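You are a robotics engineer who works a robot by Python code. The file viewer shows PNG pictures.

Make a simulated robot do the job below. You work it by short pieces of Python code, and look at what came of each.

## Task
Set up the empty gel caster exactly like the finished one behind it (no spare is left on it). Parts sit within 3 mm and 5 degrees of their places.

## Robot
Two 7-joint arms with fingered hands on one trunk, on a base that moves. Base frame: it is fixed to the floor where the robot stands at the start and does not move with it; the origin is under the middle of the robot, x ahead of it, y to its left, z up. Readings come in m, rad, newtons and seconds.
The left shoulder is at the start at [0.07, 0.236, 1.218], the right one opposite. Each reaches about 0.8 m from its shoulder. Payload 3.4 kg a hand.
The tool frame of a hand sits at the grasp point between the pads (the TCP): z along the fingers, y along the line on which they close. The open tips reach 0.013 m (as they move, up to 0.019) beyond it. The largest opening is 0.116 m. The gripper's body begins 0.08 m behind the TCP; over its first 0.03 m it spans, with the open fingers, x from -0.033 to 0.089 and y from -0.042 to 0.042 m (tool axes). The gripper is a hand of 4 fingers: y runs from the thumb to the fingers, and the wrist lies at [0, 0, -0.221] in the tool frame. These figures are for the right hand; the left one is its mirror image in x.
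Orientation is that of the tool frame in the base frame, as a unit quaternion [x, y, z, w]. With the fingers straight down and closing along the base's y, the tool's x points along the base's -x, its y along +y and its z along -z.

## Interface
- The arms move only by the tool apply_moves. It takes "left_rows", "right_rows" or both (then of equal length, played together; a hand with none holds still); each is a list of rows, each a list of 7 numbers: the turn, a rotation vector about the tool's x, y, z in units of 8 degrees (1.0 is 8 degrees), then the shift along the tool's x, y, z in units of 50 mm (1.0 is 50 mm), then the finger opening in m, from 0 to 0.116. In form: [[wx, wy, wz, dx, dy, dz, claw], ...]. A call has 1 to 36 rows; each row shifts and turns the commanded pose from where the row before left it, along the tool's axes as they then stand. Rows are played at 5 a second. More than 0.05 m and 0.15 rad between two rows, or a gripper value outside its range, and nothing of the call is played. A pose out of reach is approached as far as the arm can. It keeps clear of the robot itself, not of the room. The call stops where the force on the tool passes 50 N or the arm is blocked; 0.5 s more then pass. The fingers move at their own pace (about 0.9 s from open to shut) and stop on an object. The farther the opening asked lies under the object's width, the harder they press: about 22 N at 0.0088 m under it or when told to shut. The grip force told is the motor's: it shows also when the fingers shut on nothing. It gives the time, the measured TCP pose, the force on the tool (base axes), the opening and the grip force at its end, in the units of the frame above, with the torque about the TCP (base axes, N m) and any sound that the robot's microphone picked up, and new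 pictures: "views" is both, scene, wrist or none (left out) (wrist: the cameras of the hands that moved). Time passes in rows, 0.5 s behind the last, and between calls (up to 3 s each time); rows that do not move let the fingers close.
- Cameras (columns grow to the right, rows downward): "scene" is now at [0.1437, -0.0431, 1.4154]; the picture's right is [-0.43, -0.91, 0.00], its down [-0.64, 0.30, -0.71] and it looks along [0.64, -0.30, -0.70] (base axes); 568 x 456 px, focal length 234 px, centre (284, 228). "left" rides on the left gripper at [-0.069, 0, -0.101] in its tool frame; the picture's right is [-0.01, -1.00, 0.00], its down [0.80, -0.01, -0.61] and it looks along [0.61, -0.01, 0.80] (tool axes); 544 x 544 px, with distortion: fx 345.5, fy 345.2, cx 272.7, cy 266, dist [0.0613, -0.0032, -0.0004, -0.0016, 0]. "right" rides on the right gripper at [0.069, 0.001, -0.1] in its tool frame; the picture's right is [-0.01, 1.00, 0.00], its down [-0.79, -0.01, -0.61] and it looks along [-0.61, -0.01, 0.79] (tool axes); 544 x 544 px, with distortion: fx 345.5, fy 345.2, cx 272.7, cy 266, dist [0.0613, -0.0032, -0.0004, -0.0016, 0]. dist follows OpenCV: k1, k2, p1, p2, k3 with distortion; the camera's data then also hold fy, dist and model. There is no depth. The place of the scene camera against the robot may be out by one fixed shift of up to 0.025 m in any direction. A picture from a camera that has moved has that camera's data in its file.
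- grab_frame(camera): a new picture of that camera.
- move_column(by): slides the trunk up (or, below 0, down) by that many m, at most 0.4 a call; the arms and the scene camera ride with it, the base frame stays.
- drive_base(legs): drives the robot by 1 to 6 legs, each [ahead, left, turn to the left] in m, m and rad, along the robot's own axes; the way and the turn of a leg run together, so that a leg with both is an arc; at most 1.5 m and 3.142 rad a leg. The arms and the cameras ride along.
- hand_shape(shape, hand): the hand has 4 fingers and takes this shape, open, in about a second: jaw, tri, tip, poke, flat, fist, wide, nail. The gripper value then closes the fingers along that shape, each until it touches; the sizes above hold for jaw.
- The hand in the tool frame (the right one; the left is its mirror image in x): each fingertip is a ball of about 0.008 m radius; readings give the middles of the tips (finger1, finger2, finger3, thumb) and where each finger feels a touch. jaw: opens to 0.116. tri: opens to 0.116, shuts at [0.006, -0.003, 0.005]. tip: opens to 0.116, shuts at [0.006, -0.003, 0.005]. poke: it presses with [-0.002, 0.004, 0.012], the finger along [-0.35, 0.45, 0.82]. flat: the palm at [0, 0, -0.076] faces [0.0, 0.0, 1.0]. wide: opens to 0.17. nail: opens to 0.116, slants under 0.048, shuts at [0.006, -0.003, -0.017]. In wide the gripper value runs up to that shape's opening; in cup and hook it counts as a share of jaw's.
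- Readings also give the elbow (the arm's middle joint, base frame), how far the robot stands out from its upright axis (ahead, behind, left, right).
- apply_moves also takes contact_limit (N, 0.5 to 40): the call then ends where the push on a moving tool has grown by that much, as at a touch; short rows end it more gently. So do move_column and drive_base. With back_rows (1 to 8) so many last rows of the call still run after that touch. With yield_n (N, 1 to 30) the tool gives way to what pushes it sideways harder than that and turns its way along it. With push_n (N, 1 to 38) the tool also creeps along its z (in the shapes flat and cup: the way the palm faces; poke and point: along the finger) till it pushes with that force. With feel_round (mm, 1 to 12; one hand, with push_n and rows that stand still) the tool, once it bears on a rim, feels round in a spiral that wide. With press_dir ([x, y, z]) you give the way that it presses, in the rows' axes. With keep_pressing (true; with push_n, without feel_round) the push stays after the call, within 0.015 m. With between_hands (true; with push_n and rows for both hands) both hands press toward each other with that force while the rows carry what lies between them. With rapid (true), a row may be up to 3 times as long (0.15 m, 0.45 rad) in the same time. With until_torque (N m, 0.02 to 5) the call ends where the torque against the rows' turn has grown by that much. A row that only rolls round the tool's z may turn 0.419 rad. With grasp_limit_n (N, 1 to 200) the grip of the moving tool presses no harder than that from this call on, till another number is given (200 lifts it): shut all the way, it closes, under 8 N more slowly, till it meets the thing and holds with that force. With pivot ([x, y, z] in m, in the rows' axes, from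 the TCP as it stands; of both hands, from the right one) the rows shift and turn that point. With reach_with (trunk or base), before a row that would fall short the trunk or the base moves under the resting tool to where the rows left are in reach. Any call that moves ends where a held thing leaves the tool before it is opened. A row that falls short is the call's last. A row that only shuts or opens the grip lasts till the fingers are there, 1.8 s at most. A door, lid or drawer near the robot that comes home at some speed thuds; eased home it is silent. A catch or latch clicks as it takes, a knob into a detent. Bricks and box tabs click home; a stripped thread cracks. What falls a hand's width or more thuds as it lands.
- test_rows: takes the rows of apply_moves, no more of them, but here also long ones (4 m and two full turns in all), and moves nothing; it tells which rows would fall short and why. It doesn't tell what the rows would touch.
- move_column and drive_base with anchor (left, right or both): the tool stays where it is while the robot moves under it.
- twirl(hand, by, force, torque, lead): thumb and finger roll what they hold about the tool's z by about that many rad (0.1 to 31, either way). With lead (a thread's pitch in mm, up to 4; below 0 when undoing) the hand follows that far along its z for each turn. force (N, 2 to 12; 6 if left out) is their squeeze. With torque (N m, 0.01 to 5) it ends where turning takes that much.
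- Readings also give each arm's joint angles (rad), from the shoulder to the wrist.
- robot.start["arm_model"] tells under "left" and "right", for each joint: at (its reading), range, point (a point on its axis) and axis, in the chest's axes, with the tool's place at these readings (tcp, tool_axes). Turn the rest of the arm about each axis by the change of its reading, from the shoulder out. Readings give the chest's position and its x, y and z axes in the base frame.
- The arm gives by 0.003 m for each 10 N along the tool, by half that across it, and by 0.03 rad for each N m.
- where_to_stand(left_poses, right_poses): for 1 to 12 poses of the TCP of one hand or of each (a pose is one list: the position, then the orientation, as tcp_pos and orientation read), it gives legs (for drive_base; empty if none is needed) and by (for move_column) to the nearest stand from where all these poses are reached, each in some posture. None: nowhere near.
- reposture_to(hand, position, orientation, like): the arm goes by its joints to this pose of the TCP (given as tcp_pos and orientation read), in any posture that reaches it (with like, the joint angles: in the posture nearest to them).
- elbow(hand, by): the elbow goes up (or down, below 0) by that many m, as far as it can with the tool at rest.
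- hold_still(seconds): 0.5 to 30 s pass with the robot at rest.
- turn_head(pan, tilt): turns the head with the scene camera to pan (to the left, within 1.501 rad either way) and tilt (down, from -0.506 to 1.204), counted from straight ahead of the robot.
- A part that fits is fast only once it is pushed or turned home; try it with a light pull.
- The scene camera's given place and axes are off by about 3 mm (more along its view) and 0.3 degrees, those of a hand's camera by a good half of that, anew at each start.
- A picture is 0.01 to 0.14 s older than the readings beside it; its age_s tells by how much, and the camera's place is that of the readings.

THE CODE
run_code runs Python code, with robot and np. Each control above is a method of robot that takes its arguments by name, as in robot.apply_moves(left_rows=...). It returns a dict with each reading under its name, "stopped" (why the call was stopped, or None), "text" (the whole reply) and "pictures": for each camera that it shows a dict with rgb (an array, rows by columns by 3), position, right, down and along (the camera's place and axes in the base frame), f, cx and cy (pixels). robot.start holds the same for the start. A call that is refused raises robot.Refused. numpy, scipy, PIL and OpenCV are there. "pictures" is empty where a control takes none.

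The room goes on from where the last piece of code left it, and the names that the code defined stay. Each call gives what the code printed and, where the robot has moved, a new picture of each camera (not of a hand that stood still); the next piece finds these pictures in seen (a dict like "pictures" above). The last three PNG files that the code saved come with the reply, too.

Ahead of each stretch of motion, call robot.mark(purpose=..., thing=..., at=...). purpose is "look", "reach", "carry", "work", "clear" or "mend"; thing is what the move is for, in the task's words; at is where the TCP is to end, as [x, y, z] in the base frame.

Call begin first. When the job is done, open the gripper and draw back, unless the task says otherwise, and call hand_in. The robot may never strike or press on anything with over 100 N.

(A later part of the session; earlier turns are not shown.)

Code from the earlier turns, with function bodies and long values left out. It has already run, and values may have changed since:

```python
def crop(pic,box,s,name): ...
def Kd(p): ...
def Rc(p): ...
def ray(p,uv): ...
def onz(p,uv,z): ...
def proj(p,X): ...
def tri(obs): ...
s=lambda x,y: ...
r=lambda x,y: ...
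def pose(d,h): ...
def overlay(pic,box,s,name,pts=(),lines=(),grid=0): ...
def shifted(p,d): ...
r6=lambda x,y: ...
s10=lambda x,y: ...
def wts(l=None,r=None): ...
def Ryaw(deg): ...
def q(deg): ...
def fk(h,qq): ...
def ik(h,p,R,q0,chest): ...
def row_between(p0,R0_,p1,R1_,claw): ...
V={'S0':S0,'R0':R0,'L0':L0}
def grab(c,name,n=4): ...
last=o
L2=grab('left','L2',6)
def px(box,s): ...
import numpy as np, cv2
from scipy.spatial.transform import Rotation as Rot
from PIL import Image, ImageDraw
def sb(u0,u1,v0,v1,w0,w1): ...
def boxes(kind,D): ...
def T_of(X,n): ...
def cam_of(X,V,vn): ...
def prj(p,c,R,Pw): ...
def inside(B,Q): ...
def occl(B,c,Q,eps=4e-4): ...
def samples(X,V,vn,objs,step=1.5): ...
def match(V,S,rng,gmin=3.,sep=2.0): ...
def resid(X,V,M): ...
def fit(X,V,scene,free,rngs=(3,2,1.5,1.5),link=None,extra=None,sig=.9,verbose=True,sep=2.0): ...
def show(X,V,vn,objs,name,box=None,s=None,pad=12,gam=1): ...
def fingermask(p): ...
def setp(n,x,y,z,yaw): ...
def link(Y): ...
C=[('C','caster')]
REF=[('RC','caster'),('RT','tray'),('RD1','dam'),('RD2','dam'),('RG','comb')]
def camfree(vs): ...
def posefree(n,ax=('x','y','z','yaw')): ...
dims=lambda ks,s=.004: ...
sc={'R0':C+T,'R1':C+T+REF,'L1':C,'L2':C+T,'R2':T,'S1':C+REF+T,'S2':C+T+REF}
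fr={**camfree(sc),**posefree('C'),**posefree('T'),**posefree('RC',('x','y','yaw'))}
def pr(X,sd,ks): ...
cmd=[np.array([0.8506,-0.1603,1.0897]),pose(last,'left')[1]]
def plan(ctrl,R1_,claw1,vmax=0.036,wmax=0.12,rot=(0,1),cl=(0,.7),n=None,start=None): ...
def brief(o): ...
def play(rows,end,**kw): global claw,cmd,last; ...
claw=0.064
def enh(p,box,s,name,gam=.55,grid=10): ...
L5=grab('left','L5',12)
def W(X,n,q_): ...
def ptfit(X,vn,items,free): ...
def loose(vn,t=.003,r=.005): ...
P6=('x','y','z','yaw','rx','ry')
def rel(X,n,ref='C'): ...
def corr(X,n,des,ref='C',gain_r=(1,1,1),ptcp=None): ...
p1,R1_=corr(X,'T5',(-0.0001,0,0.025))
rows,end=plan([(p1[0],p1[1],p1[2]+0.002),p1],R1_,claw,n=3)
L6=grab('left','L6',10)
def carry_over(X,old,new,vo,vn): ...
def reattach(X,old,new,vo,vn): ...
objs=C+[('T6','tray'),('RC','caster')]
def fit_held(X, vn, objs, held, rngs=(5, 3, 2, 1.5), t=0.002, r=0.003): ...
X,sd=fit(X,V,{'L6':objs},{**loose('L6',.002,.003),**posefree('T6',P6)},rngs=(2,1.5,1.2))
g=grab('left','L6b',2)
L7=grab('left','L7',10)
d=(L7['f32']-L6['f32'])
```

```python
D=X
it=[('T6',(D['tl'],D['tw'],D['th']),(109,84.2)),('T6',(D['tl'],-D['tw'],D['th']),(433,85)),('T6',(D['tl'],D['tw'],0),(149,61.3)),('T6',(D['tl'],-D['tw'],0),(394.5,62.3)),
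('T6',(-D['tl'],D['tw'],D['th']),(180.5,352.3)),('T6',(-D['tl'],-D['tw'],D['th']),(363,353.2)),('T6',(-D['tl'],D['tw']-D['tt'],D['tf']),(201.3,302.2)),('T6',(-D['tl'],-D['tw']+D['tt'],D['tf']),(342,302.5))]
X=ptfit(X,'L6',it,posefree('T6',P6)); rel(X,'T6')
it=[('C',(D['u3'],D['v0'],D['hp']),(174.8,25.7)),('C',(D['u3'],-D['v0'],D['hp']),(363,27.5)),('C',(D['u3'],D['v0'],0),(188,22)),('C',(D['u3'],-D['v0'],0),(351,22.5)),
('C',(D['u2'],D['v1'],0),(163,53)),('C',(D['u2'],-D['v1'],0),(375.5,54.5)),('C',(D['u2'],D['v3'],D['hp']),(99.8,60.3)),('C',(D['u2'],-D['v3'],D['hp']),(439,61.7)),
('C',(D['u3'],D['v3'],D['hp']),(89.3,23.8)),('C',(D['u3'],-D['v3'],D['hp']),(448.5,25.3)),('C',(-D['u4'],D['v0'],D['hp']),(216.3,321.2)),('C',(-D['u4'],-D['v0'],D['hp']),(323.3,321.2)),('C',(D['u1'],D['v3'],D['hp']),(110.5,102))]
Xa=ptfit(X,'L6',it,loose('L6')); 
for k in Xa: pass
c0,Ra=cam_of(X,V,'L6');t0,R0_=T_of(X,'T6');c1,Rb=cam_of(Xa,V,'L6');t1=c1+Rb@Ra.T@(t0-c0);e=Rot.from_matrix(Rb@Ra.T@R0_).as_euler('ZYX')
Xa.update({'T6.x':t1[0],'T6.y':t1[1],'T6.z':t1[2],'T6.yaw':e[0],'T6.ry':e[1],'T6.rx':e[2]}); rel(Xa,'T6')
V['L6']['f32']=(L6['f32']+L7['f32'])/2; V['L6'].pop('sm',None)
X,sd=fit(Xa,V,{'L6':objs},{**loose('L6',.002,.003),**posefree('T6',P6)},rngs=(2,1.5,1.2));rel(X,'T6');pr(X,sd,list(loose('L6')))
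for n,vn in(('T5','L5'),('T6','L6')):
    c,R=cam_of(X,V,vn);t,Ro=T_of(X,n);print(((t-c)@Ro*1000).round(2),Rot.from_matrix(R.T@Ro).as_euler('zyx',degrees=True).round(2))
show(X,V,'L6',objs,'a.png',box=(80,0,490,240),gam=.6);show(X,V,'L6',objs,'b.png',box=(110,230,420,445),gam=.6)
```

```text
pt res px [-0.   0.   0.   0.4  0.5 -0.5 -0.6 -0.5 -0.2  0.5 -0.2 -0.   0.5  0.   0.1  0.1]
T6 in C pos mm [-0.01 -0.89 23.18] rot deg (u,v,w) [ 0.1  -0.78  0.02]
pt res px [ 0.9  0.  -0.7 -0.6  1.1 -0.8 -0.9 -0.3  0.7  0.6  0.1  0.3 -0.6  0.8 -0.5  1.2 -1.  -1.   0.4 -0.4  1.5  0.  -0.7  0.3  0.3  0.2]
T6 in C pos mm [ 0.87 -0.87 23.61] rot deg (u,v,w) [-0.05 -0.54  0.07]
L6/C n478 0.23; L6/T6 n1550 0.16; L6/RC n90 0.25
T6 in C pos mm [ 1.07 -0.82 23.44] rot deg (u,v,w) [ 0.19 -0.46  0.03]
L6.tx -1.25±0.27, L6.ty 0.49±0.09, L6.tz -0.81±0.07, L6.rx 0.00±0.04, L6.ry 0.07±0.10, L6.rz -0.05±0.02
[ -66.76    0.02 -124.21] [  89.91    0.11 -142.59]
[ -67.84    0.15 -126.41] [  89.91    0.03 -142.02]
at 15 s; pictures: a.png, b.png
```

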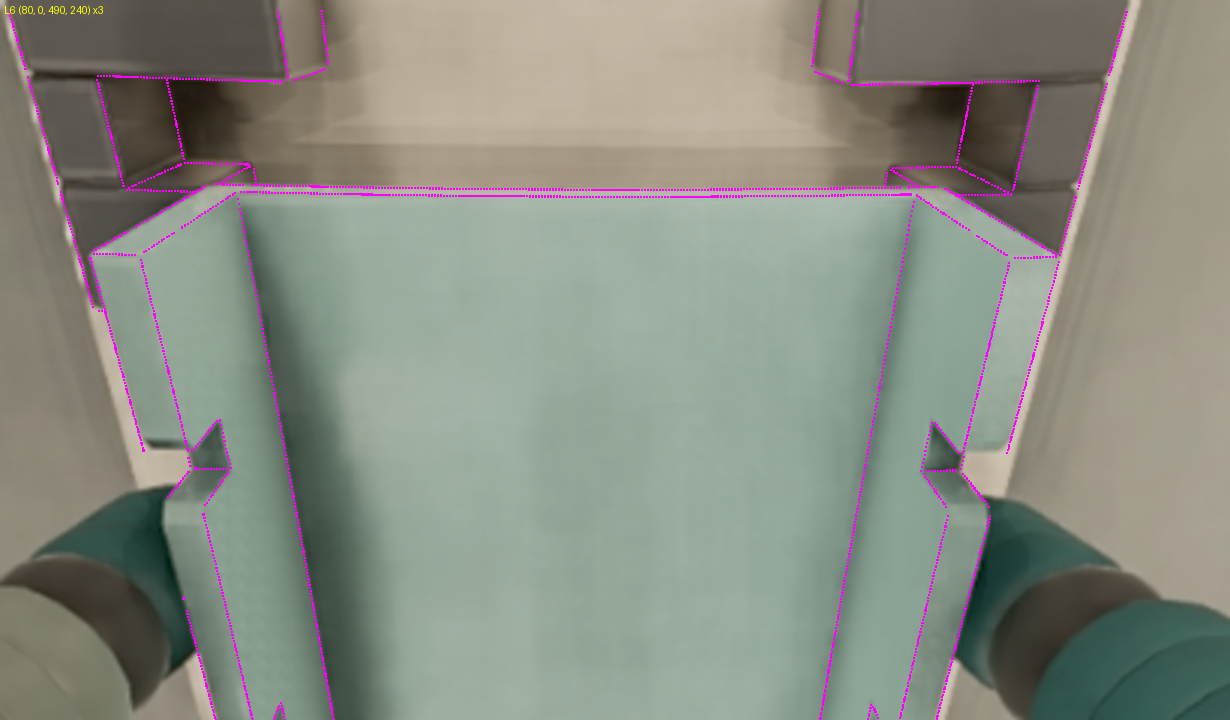

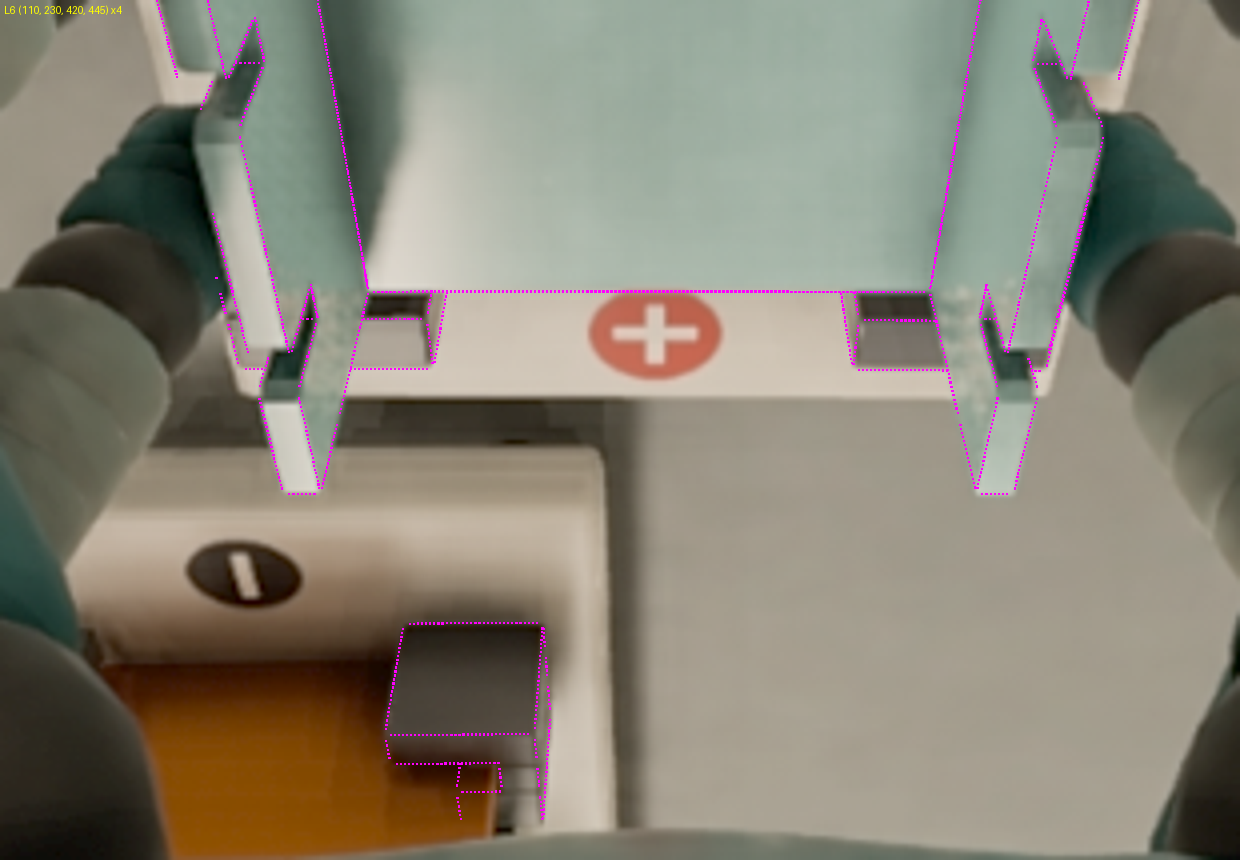

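```python
p1,R1_=corr(X,'T6',(0.0001,-0.00005,0.0234),gain_r=(0.5,.8,0))
rows,end=plan([p1],R1_,claw,n=2)
r2,end=plan([p1-np.array([0,0,0.020])],R1_,claw,n=5,start=end)
robot.mark(purpose="carry",thing="gel tray",at=[0.592,-0.271,0.849])
o=play(rows+r2,end,contact_limit=4)
L8=grab('left','L8',10); L8['mask']=L5['mask']; print(L8['position'],L8['position']-L6['position'])
X=carry_over(X,'T6','T8','L6','L8')
objs=C+[('T8','tray'),('RC','caster')]
X=fit_held(X,'L8',objs,'T8')
X,sd=fit(X,V,{'L8':objs},{**loose('L8',.002,.003),**posefree('T8',P6)},rngs=(2,1.5,1.2));rel(X,'T8');pr(X,sd,list(loose('L8')))
show(X,V,'L8',objs,'a.png',box=(50,0,500,240),gam=.6);show(X,V,'L8',objs,'b.png',box=(110,230,420,445),gam=.6)
```

```text
shift mm [-0.79 -0.82 -0.04] turn deg [-0.37 -0.1   0.  ]
t 17.3 stopped None | tcp [ 0.5937 -0.2715  0.8526] cmd [ 0.5956 -0.2713  0.8525] | rot err(deg,base) [0.09 0.15 0.15]
  F [0.4, -0.4, -0.1] T [-0.01, -0.03, -0.04] gap 0.0693 grip 12.6 q [1.447, 0.11, -1.974, 2.089, -1.894, 1.278, 2.077] elbow [0.7024, -0.0017, 1.1718]
  left_fingertips: [[-0.0188, 0.0445, 0.005], [0.0192, 0.044, 0.0053], [0.0185, -0.043, 0.0051], [-0.0188, -0.0417, 0.0046]]
  left_touch: [[-0.0187, 0.0391, 0.005], [0.0192, 0.0379, 0.0051], [0.0193, -0.0379, 0.0042], [-0.0201, -0.0365, 0.0037]]
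  left joints allow a turn about the tool's z of: [5.061, -1.571]
  robot x, y, heading: [0.3614, -0.2411, -0.004]
  chest position: [0.3631, -0.244, 1.2164]
[ 0.592  -0.2027  0.954 ] [-0.0007 -0.0009 -0.0202]
L8/C n709 0.31; L8/T8 n1115 0.76; L8/RC n55 0.23
T8 in C pos mm [-0.66  0.08  3.58] rot deg (u,v,w) [ 0.27 -0.47  0.05]
L8/C n627 0.27; L8/T8 n1558 0.16; L8/RC n54 0.22
T8 in C pos mm [-0.96  0.03  4.86] rot deg (u,v,w) [0.11 0.32 0.04]
L8.tx -1.30±0.19, L8.ty -0.33±0.07, L8.tz -0.48±0.04, L8.rx -0.02±0.03, L8.ry 0.11±0.08, L8.rz -0.09±0.02
at 17 s; pictures: scene, left, a.png, b.png
```

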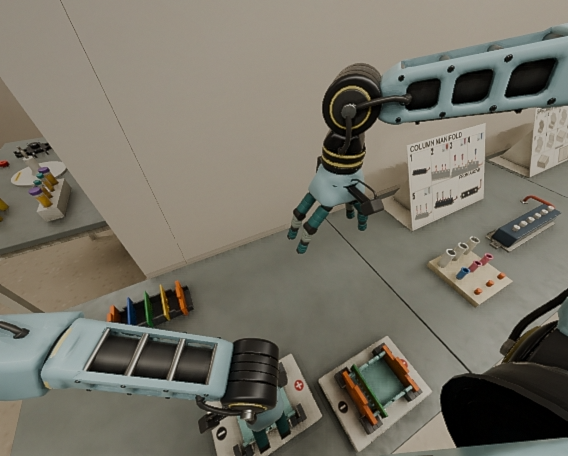

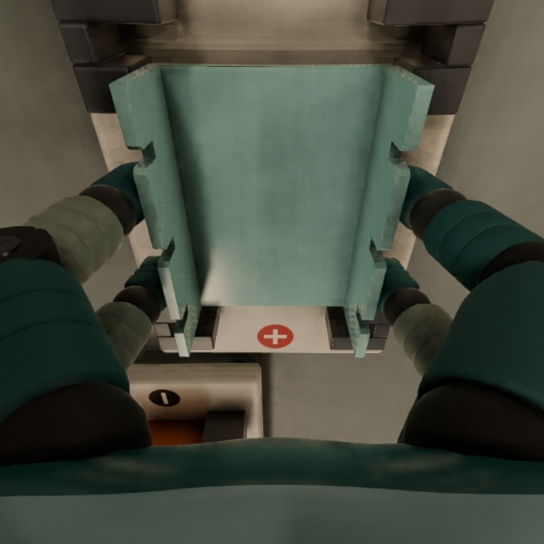

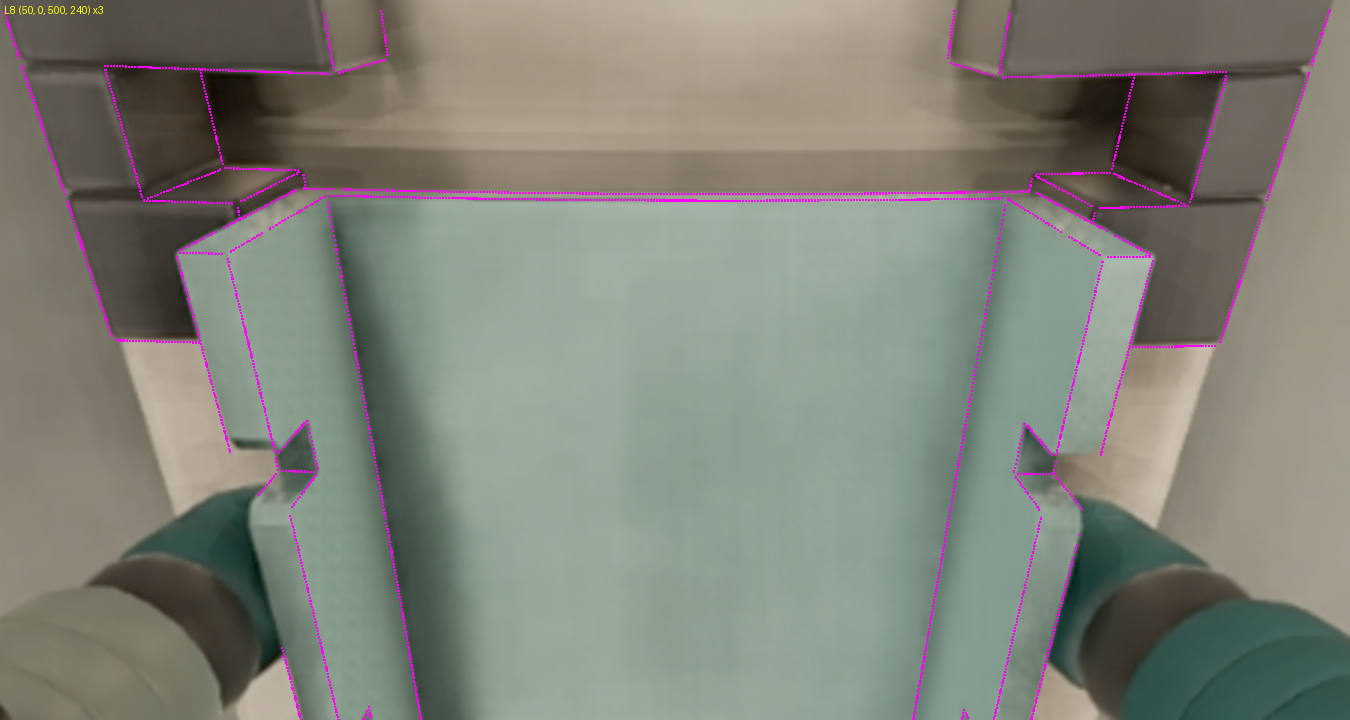

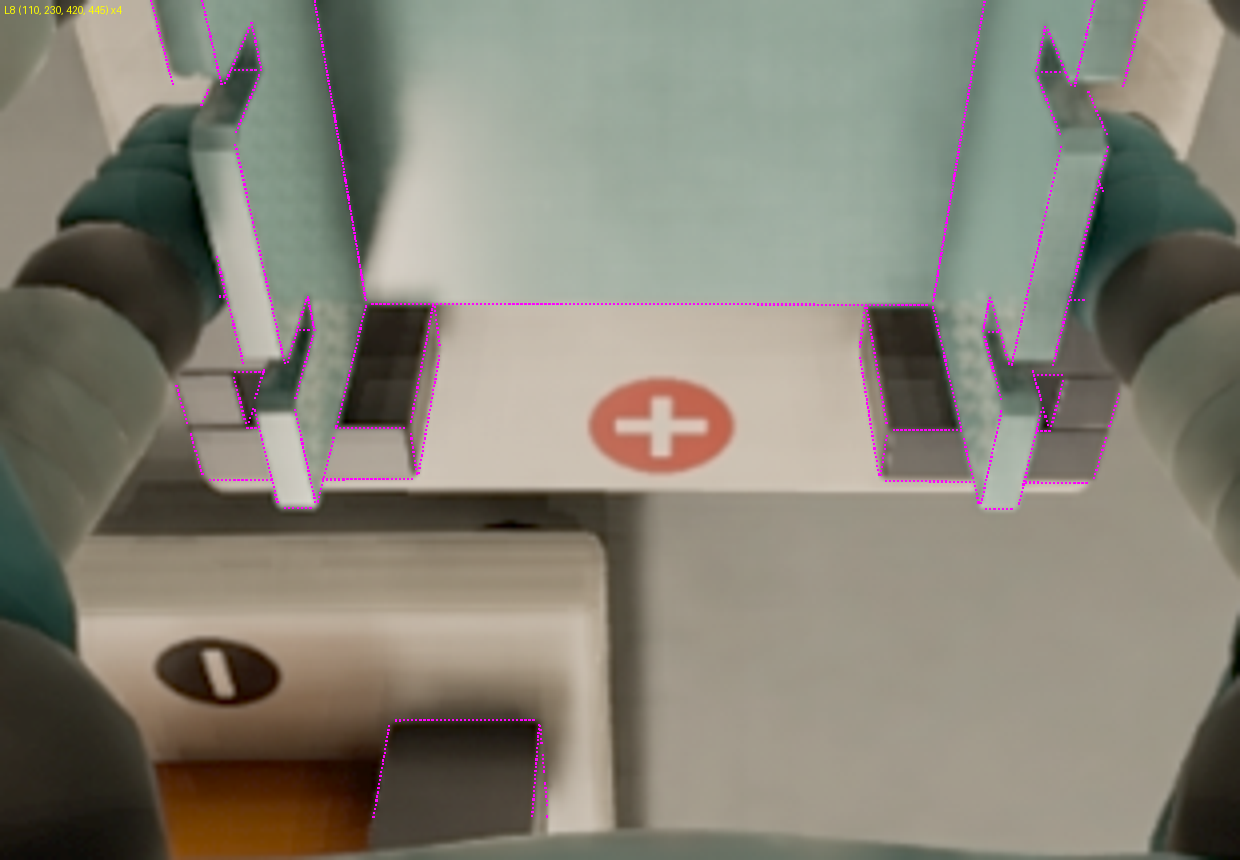

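```python
p1,R1_=corr(X,'T8',(0.0,0.0,0.0025),gain_r=(0,0,0))
rows,end=plan([p1],R1_,claw,n=2)
r2,end=plan([p1-np.array([0,0,0.0035])],R1_,claw,n=3,start=end)
robot.mark(purpose="carry",thing="gel tray",at=[0.592,-0.271,0.847])
o=play(rows+r2,end,contact_limit=4)
L9=grab('left','L9',10); L9['mask']=L5['mask']; print(L9['position'],L9['position']-L8['position'])
X=carry_over(X,'T8','T9','L8','L9')
objs=C+[('T9','tray'),('RC','caster')]
X=fit_held(X,'L9',objs,'T9')
X,sd=fit(X,V,{'L9':objs},{**loose('L9',.002,.003),**posefree('T9',P6)},rngs=(4,3,2,1.5,1.2));rel(X,'T9');pr(X,sd,list(loose('L9')))
show(X,V,'L9',objs,'a.png',box=(40,0,510,240),gam=.6);show(X,V,'L9',objs,'b.png',box=(110,230,420,445),gam=.6)
```

```text
shift mm [ 0.    0.96 -2.36] turn deg [0. 0. 0.]
t 18.7 stopped None | tcp [ 0.5939 -0.2709  0.8478] cmd [ 0.5956 -0.2704  0.8466] | rot err(deg,base) [0.09 0.15 0.15]
  F [-1.1, -1.1, -0.5] T [-0.02, 0.0, 0.0] gap 0.0693 grip 12.6 q [1.438, 0.11, -1.986, 2.084, -1.908, 1.269, 2.077] elbow [0.699, -0.0007, 1.1666]
  left_fingertips: [[-0.0188, 0.0445, 0.005], [0.0192, 0.044, 0.0053], [0.0185, -0.043, 0.0051], [-0.0188, -0.0417, 0.0046]]
  left_touch: [[-0.0184, 0.039, 0.0048], [0.0189, 0.0376, 0.0047], [0.0197, -0.0378, 0.0047], [-0.0193, -0.037, 0.0039]]
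  left joints allow a turn about the tool's z of: [5.061, -1.571]
  robot x, y, heading: [0.3614, -0.2411, -0.004]
  chest position: [0.3631, -0.2439, 1.2164]
[ 0.5908 -0.201   0.9478] [-0.0012  0.0017 -0.0062]
L9/C n793 0.28; L9/T9 n1431 0.18; L9/RC n41 0.18
T9 in C pos mm [ 0.04 -0.46 -0.48] rot deg (u,v,w) [-0.16  0.31  0.08]
L9/C n733 0.24; L9/T9 n1398 0.16; L9/RC n40 0.16
T9 in C pos mm [ 0.05 -0.45 -0.48] rot deg (u,v,w) [-0.14  0.3   0.09]
L9.tx -0.28±0.16, L9.ty -1.09±0.06, L9.tz 0.38±0.04, L9.rx 0.08±0.03, L9.ry -0.23±0.07, L9.rz -0.05±0.02
at 19 s; pictures: scene, left, a.png, b.png
```

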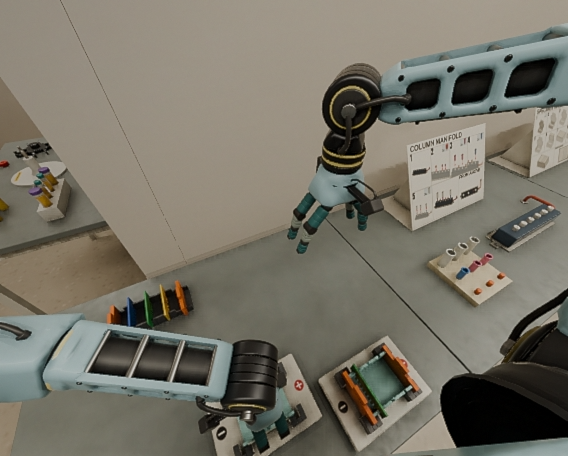

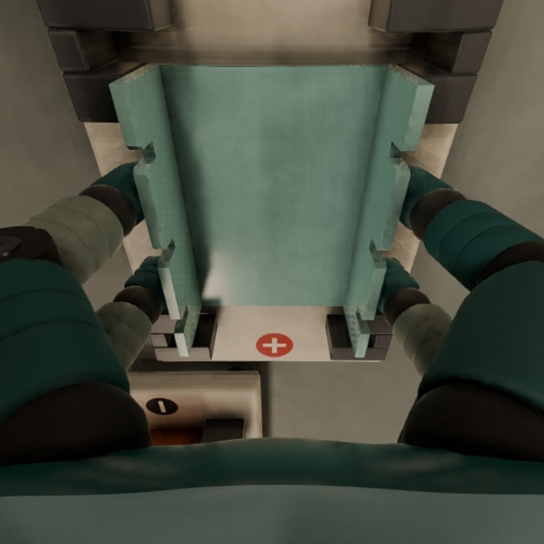

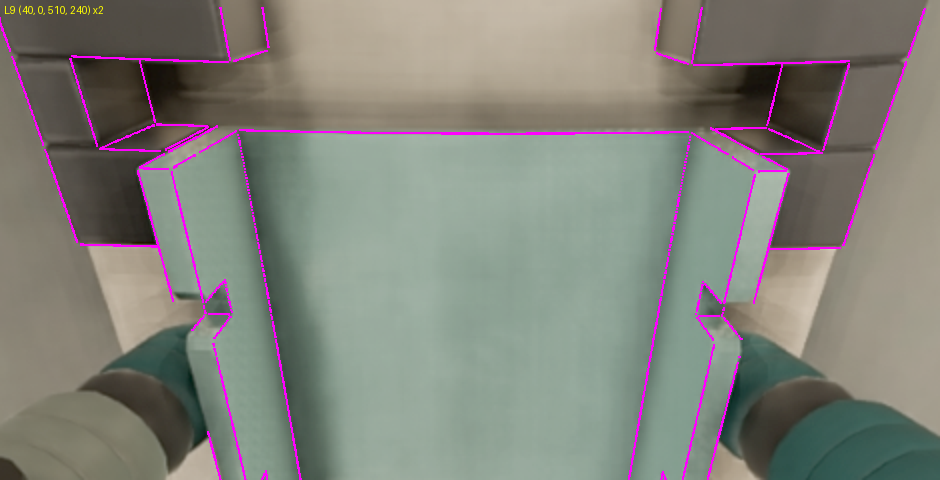

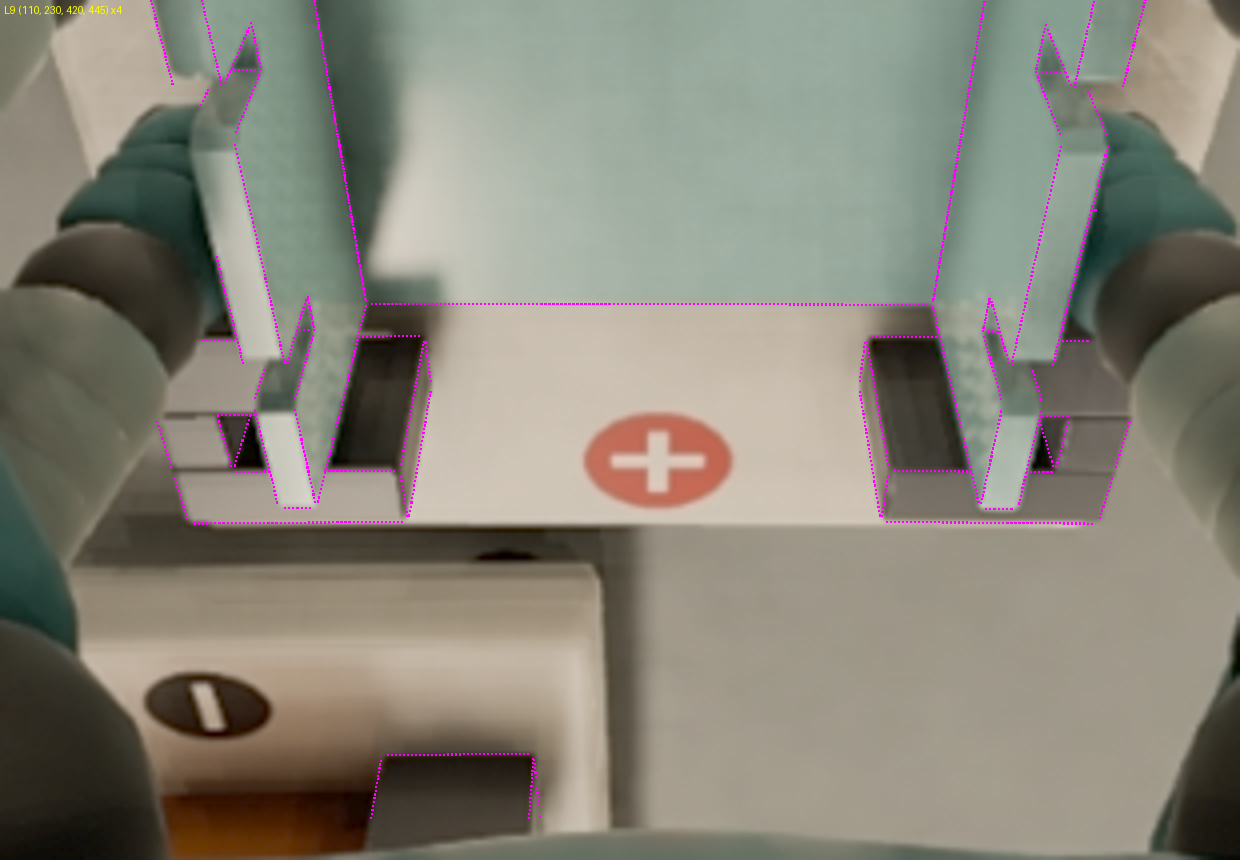

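```python
l2c=px((40,0),5); s2=px((60,170),4)
for n,a,b,c in [('DA near top',(1172,346),(503,572),None),('GY',(940,372),(432,590),(857,368)),('GG',(706,374),(356,620),(995,365)),('GB',(470,376),(280,650),(1137,362)),('DB',(246,355),(212,686),None)]:
    for z in (0.84,0.85): print(n,z,onz(L2,l2c(*a),z))
yaw=np.deg2rad(92)
for n,y in (('DA',-.1595),('DB',.0005)): setp(n,.908-(y+.08)*.035,y,.803,yaw)
for n,y in (('GY',-.1195),('GG',-.0795),('GB',-.0395)): setp(n,.908-(y+.08)*.035,y,.821,yaw)
RK=[('DA','dam'),('DB','dam'),('GY','comb'),('GG','comb'),('GB','comb')]
show(X,V,'L2',RK,'a.png',gam=.7);show(X,V,'R0',RK,'b.png',gam=.7);show(X,V,'S2',RK,'c.png',gam=.7)
```

```text
DA near top 0.84 [ 0.8692 -0.1617  0.84  ]
DA near top 0.85 [ 0.8707 -0.1616  0.85  ]
GY 0.84 [ 0.8649 -0.1208  0.84  ]
GY 0.85 [ 0.8664 -0.1219  0.85  ]
GG 0.84 [ 0.8638 -0.0797  0.84  ]
GG 0.85 [ 0.8654 -0.082   0.85  ]
GB 0.84 [ 0.8625 -0.0386  0.84  ]
GB 0.85 [ 0.8641 -0.0421  0.85  ]
DB 0.84 [ 0.8645 -0.0011  0.84  ]
DB 0.85 [ 0.8661 -0.0057  0.85  ]
at 19 s; pictures: a.png, b.png, c.png
```

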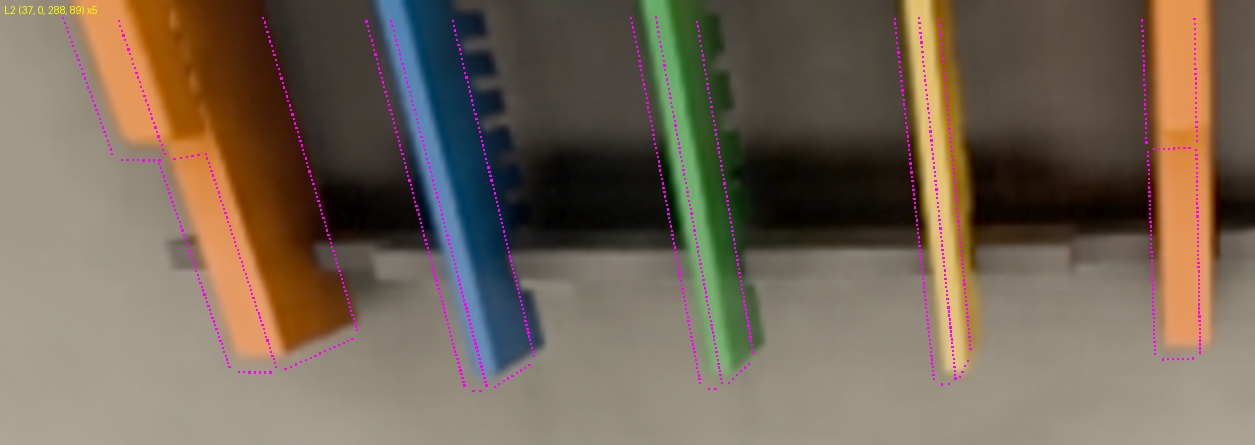

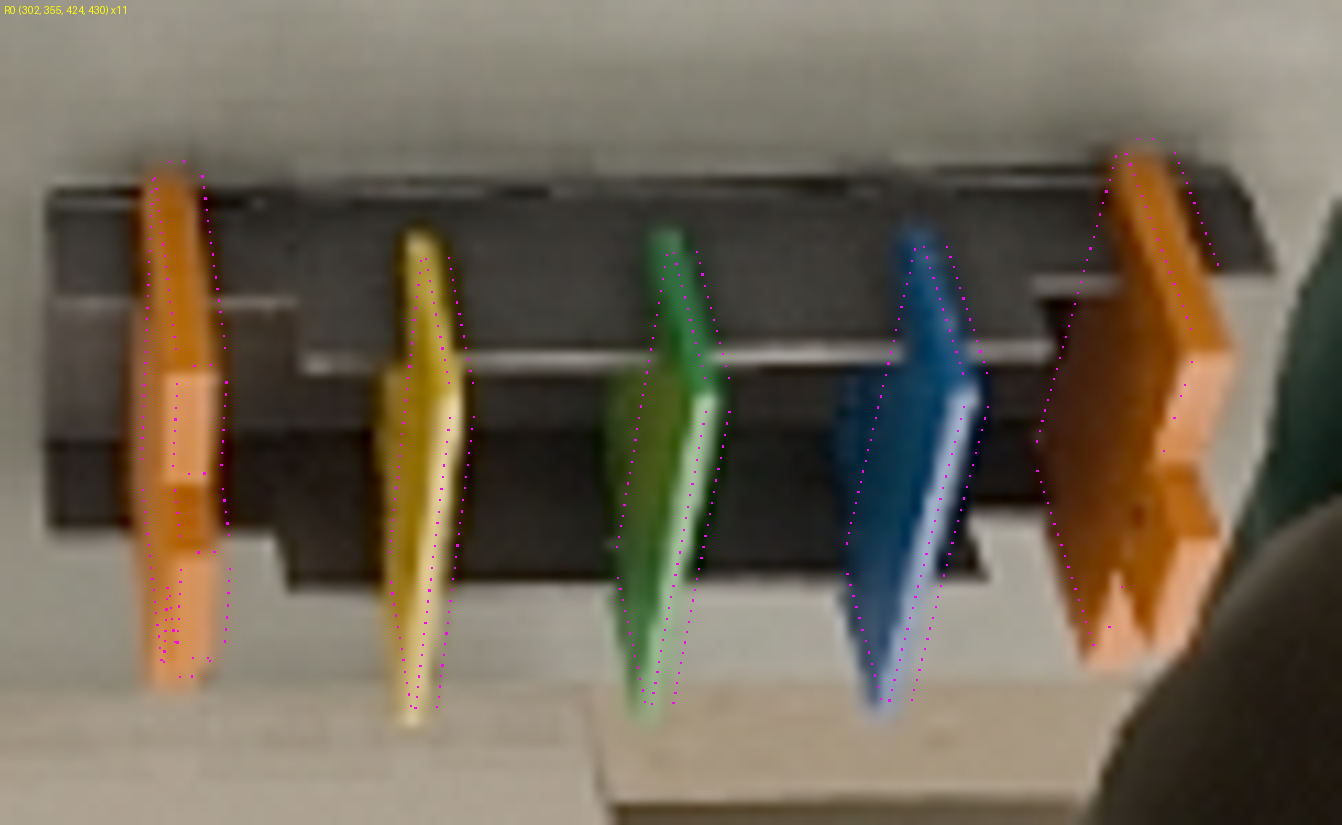

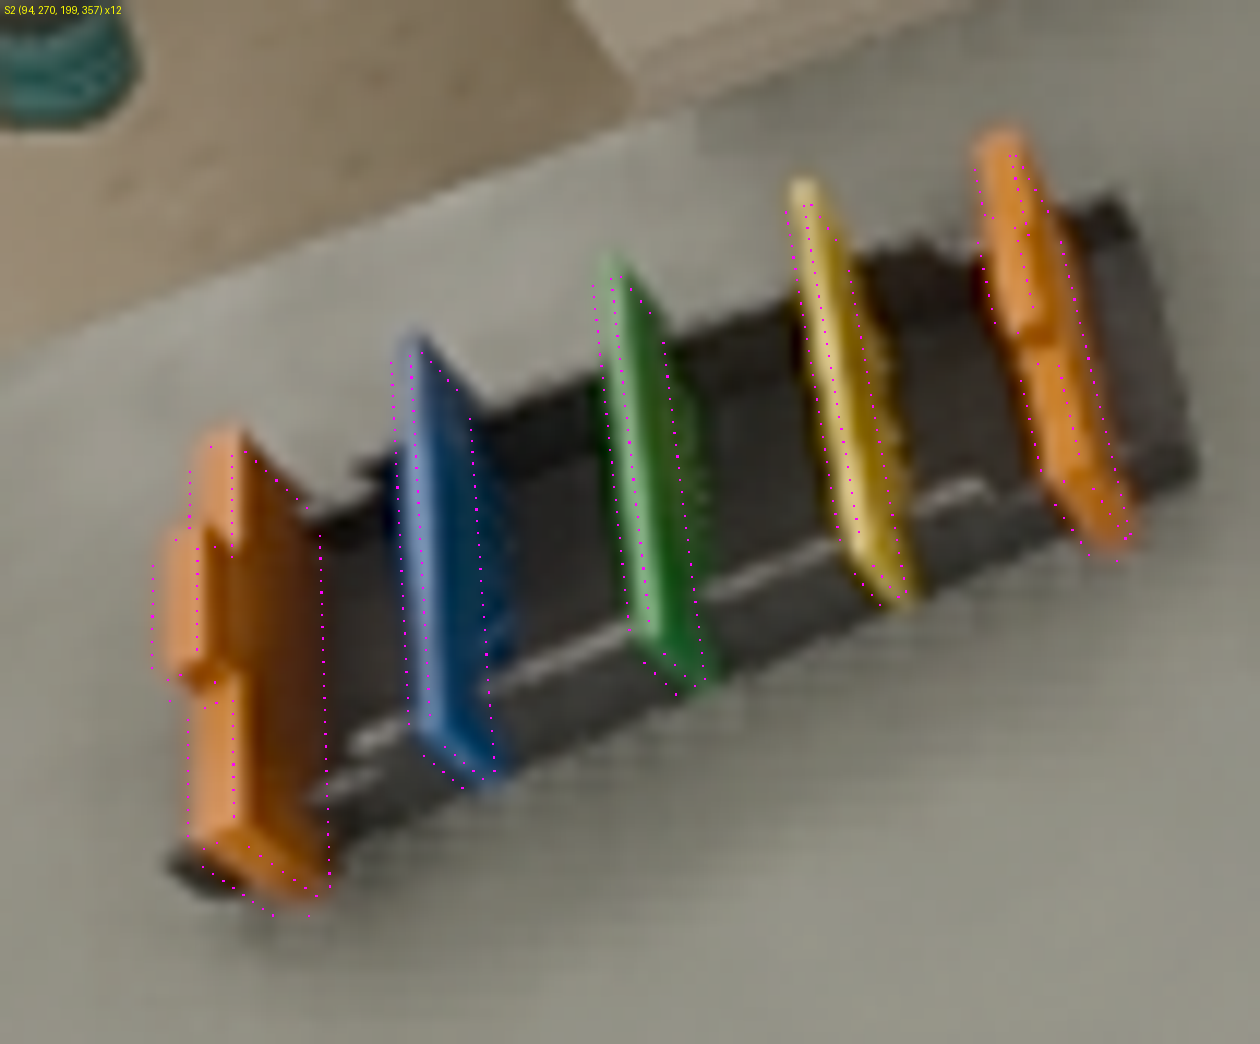

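```python
for n,k in RK: X[n+'.x']+=.003;X[n+'.y']-=.0015
X['ch']=.031
for n in('GY','GG','GB'): X[n+'.z']=.819
for vn in('R0','L2','S2'): sc[vn]=[o_ for o_ in sc[vn] if o_ not in RK]+RK
sc['L9']=C+[('T9','tray')];sc['L8']=C+[('T8','tray')]
fr.update(loose('L9',.0015,.003));fr.update(loose('L8',.0015,.003));fr.update(posefree('T9',P6));fr.update(posefree('T8',P6))
for n,k in RK: fr.update(posefree(n))
X,sd=fit(X,V,{k:RK for k in('R0','L2','S2')},{k:v for n,_ in RK for k,v in posefree(n).items()},rngs=(3,2,1.5))
X,sd=fit(X,V,sc,fr,rngs=(2,1.5,1.5,1.2),link=link)
pr(X,sd,[k for k in fr if not(k[0] in 'LRS' and k[1].isdigit())]);rel(X,'T9')
show(X,V,'L2',RK,'a.png',gam=.7);show(X,V,'R1',REF,'b.png',gam=.7);show(X,V,'S2',RK,'c.png',gam=.7)
```

```text
R0/DA n58 0.13; R0/DB n54 0.14; R0/GY n57 0.16; R0/GG n52 0.23; R0/GB n51 0.27; L2/DA n106 0.23; L2/DB n145 0.15; L2/GY n160 0.16; L2/GG n137 0.13; L2/GB n140 0.11; S2/DA n45 0.28; S2/DB n72 0.35; S2/GY n16 0.39; S2/GG n20 0.36; S2/GB n19 0.85
R0/C n282 0.18; R0/T n78 0.14; R0/DA n58 0.14; R0/DB n51 0.13; R0/GY n58 0.15; R0/GG n52 0.15; R0/GB n51 0.11; R1/C n415 0.19; R1/T n199 0.17; R1/RC n282 0.18; R1/RT n378 0.16; R1/RD1 n204 0.17; R1/RD2 n226 0.09; R1/RG n206 0.16; L1/C n369 0.18; L2/C n268 0.16; L2/T n350 0.18; L2/DA n106 0.20; L2/DB n169 0.19; L2/GY n159 0.17; L2/GG n135 0.13; L2/GB n138 0.08; R2/T n128 0.13; S1/C n89 0.17; S1/RC n48 0.17; S1/RT n33 0.07; S1/RD1 n41 0.25; S1/RD2 n34 0.22; S1/RG n7 0.25; S1/T n46 0.24; S2/C n96 0.14; S2/T n57 0.28; S2/RC n103 0.12; S2/RT n70 0.15; S2/RD1 n94 0.23; S2/RD2 n58 0.27; S2/RG n26 0.45; S2/DA n44 0.19; S2/DB n70 0.18; S2/GY n12 0.51; S2/GG n18 0.29; S2/GB n15 0.23; L3/T n763 0.15; L5/C n398 0.22; L5/T5 n1554 0.14; L5/RC n110 0.18; L5/RD1 n43 1.28; L9/C n757 0.21; L9/T9 n1480 0.17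; L8/C n644 0.19; L8/T8 n1557 0.16
mS.tx -0.43±2.94, mS.rx -0.10±0.18, shift.x 1.29±3.51, mS.ty 0.25±2.94, mS.ry 0.37±0.13, shift.y 11.29±3.47, mS.tz 0.04±2.94, mS.rz 0.02±0.13, shift.z -5.27±3.24, mL.tx -0.44±0.65, mL.rx -0.14±0.06, mL.ty 1.27±0.68, mL.ry 0.17±0.08, mL.tz 0.68±0.71, mL.rz 0.05±0.08, mR.tx 0.82±0.90, mR.rx -0.03±0.08, mR.ty 0.12±0.82, mR.ry 0.02±0.08, mR.tz 1.02±0.93, mR.rz 0.10±0.09, C.x 592.15±0.69, C.y -270.29±0.68, C.z 823.40±0.59, C.yaw 91.67±0.09, T.x 854.36±0.64, T.y -281.31±0.67, T.z 799.12±0.56, T.yaw 46.33±0.10, RC.x 526.46±0.83, RC.y -500.27±0.85, RC.yaw 91.95±0.10, u1 38.46±0.07, u2 50.07±0.09, u3 59.50±0.10, u4 68.81±0.12, v0 28.13±0.05, v1 38.79±0.09, v2 47.04±0.08, v3 53.78±0.09, hp 21.46±0.11, tl 49.94±0.10, tw 37.92±0.07, tt 3.82±0.02, th 34.30±0.15, tf 4.22±0.14, nu 31.99±0.07, nw 4.92±0.05, nd 9.98±0.08, dt 8.00±0.08, dl 45.95±0.19, dh 36.19±0.33, dH 49.78±0.38, tabl 15.72±0.15, ct 3.79±0.07, cl 47.48±0.77, ch 28.49±0.57, RT.du -0.21±0.23, RT.dv -0.15±0.15, RD1.du 54.24±0.19, RD2.du -55.93±0.28, RD1.dv -0.31±0.24, RD2.dv -0.69±0.25, RG.du 32.04±0.61, RG.dv 0.05±0.90, RG.dz 21.19±2.70, T5.x 588.29±0.70, T5.y -271.07±0.69, T5.z 854.26±0.49, T5.yaw 92.17±0.09, T5.rx -0.32±0.13, T5.ry 0.26±0.07, T9.x 592.58±0.70, T9.y -270.02±0.69, T9.z 823.33±0.50, T9.yaw 91.75±0.09, T9.rx -0.17±0.09, T9.ry 0.32±0.06, T8.x 592.14±0.70, T8.y -271.06±0.69, T8.z 828.69±0.50, T8.yaw 91.71±0.09, T8.rx 0.07±0.10, T8.ry 0.33±0.07, DA.x 912.90±0.71, DA.y -161.22±0.69, DA.z 805.78±0.96, DA.yaw 91.80±0.29, DB.x 907.57±0.75, DB.y -1.22±0.83, DB.z 805.47±0.92, DB.yaw 91.97±0.29, GY.x 911.14±1.17, GY.y -120.96±0.74, GY.z 820.07±1.93, GY.yaw 92.11±0.26, GG.x 909.99±1.07, GG.y -81.09±0.80, GG.z 820.40±1.58, GG.yaw 92.17±0.27, GB.x 908.71±1.04, GB.y -41.32±0.84, GB.z 820.76±1.34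, GB.yaw 92.05±0.27
T9 in C pos mm [ 0.26 -0.43 -0.07] rot deg (u,v,w) [-0.17  0.32  0.08]
at 19 s; pictures: a.png, b.png, c.png
```

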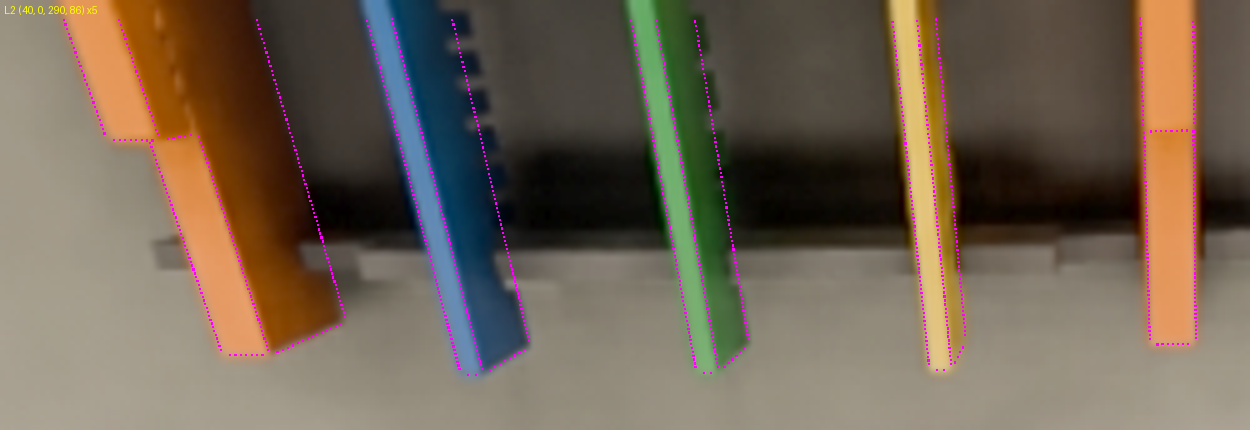

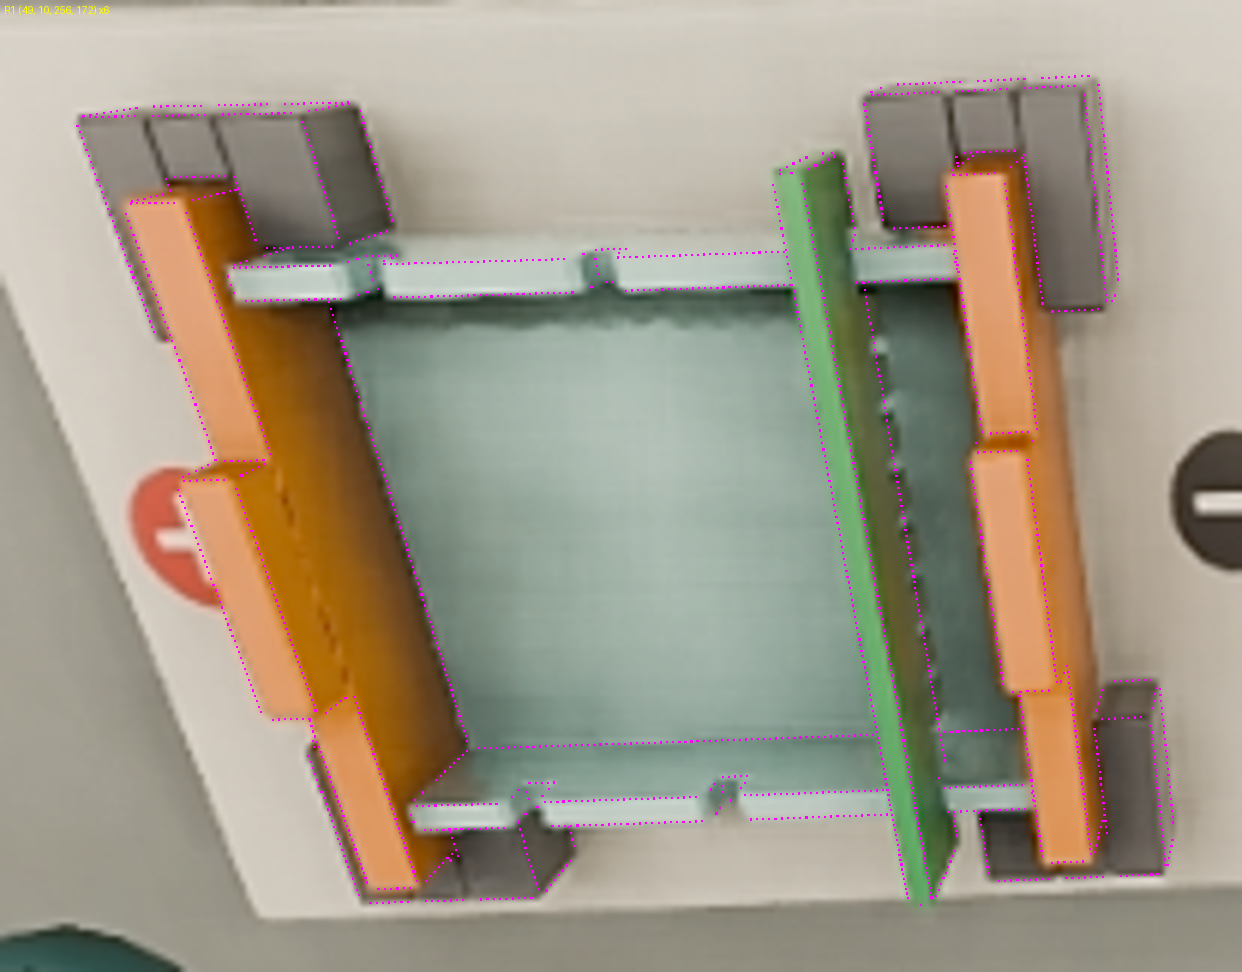

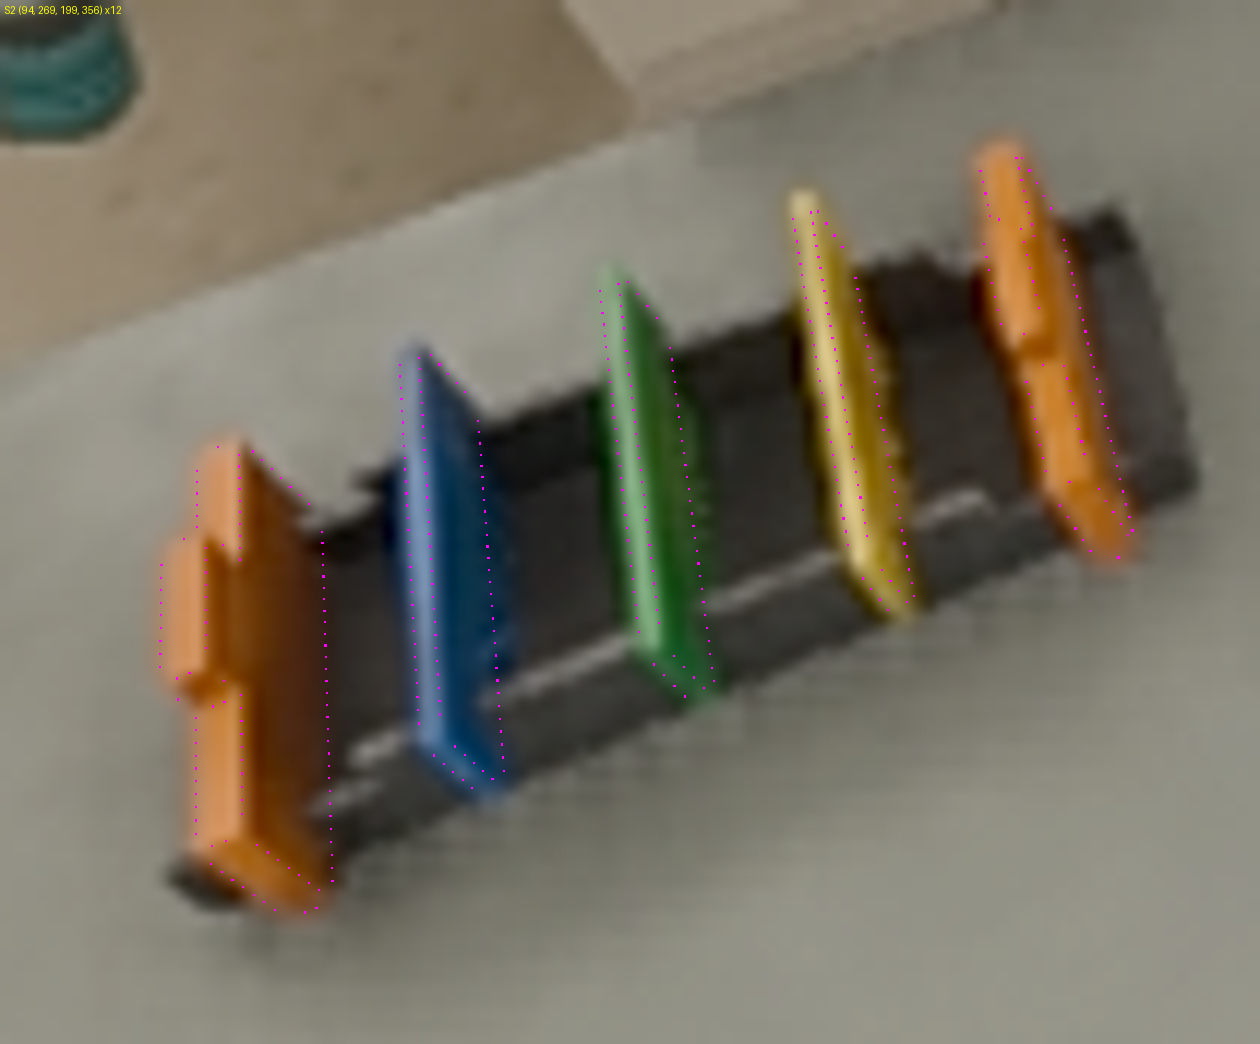

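```python
robot.mark(purpose="clear",thing="gel tray",at=[0.594,-0.271,0.89])
p0=cmd[0].copy()
rows=[row_between(cmd[0],cmd[1],cmd[0]-[0,0,0.0005],cmd[1],0.078),[0,0,0,0,0,0,0.092]]
st_=(cmd[0]-[0,0,0.0005],cmd[1]); claw=0.092
r2,end=plan([st_[0]+[0,0,0.05]],cmd[1],0.092,n=3,start=st_)
o=play(rows+r2,end)
L10=grab('left','L10',8); L10['mask']=fingermask(L10)
robot.mark(purpose="reach",thing="first dam",at=[0.913,-0.161,0.843])
hov=np.array([0.9135,-0.1622,0.885])
rows,end=plan([cmd[0]+[0.02,0,0.05],(0.88,-0.17,0.96),hov],Ryaw(2.0),0.022,rot=(0.03,.92),cl=(.15,.8),wmax=.14)
print(len(rows),robot.test_rows(left_rows=rows)['text'])
o=play(rows,end)
L11=grab('left','L11',8); S11=grab('scene','S11',6); print(L11['position'])
show(X,V,'L10',C+[('T9','tray')],'a.png',gam=.7);show(X,V,'L11',RK,'b.png',box=(0,0,544,544),s=2,gam=.7)
```

```text
t 21.1 stopped None | tcp [ 0.5939 -0.2704  0.8969] cmd [ 0.5956 -0.2704  0.8961] | rot err(deg,base) [0.09 0.15 0.15]
  F [0.1, 0.2, -0.3] T [-0.01, 0.0, -0.04] gap 0.0908 grip 0.0 q [1.513, 0.136, -1.869, 2.155, -1.792, 1.347, 2.079] elbow [0.7045, 0.0036, 1.1897]
  left_fingertips: [[-0.0188, 0.0539, 0.0051], [0.0196, 0.054, 0.0045], [0.0188, -0.0545, 0.0044], [-0.0186, -0.0543, 0.0044]]
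  left joints allow a turn about the tool's z of: [5.061, -1.222]
  robot x, y, heading: [0.3614, -0.2411, -0.004]
  chest position: [0.3631, -0.2439, 1.2164]
17 every row is in reach
left fingertips at the last pose, as now bent (base frame): [[0.929, -0.108, 0.88], [0.891, -0.109, 0.88], [0.895, -0.217, 0.881], [0.933, -0.216, 0.882]]
t 25.0 stopped None | tcp [ 0.9112 -0.1631  0.8858] cmd [ 0.9135 -0.1622  0.885 ] | rot err(deg,base) [-0.12  0.23 -0.05]
  F [-0.3, -0.7, 0.0] T [-0.02, 0.0, 0.01] gap 0.0231 grip 0.0 q [1.478, 0.298, -1.796, 1.169, -1.552, 1.3, -0.656] elbow [0.6981, 0.0478, 1.1897]
  left_fingertips: [[-0.019, 0.0179, 0.0038], [0.0187, 0.0187, 0.0049], [0.0193, -0.0194, 0.0045], [-0.0184, -0.0191, 0.0041]]
  left joints allow a turn about the tool's z of: [2.269, -3.665]
  robot x, y, heading: [0.3614, -0.2411, -0.004]
  chest position: [0.3637, -0.2422, 1.2198]
[ 0.9786 -0.158   0.9865]
at 25 s; pictures: scene, left, a.png, b.png
```

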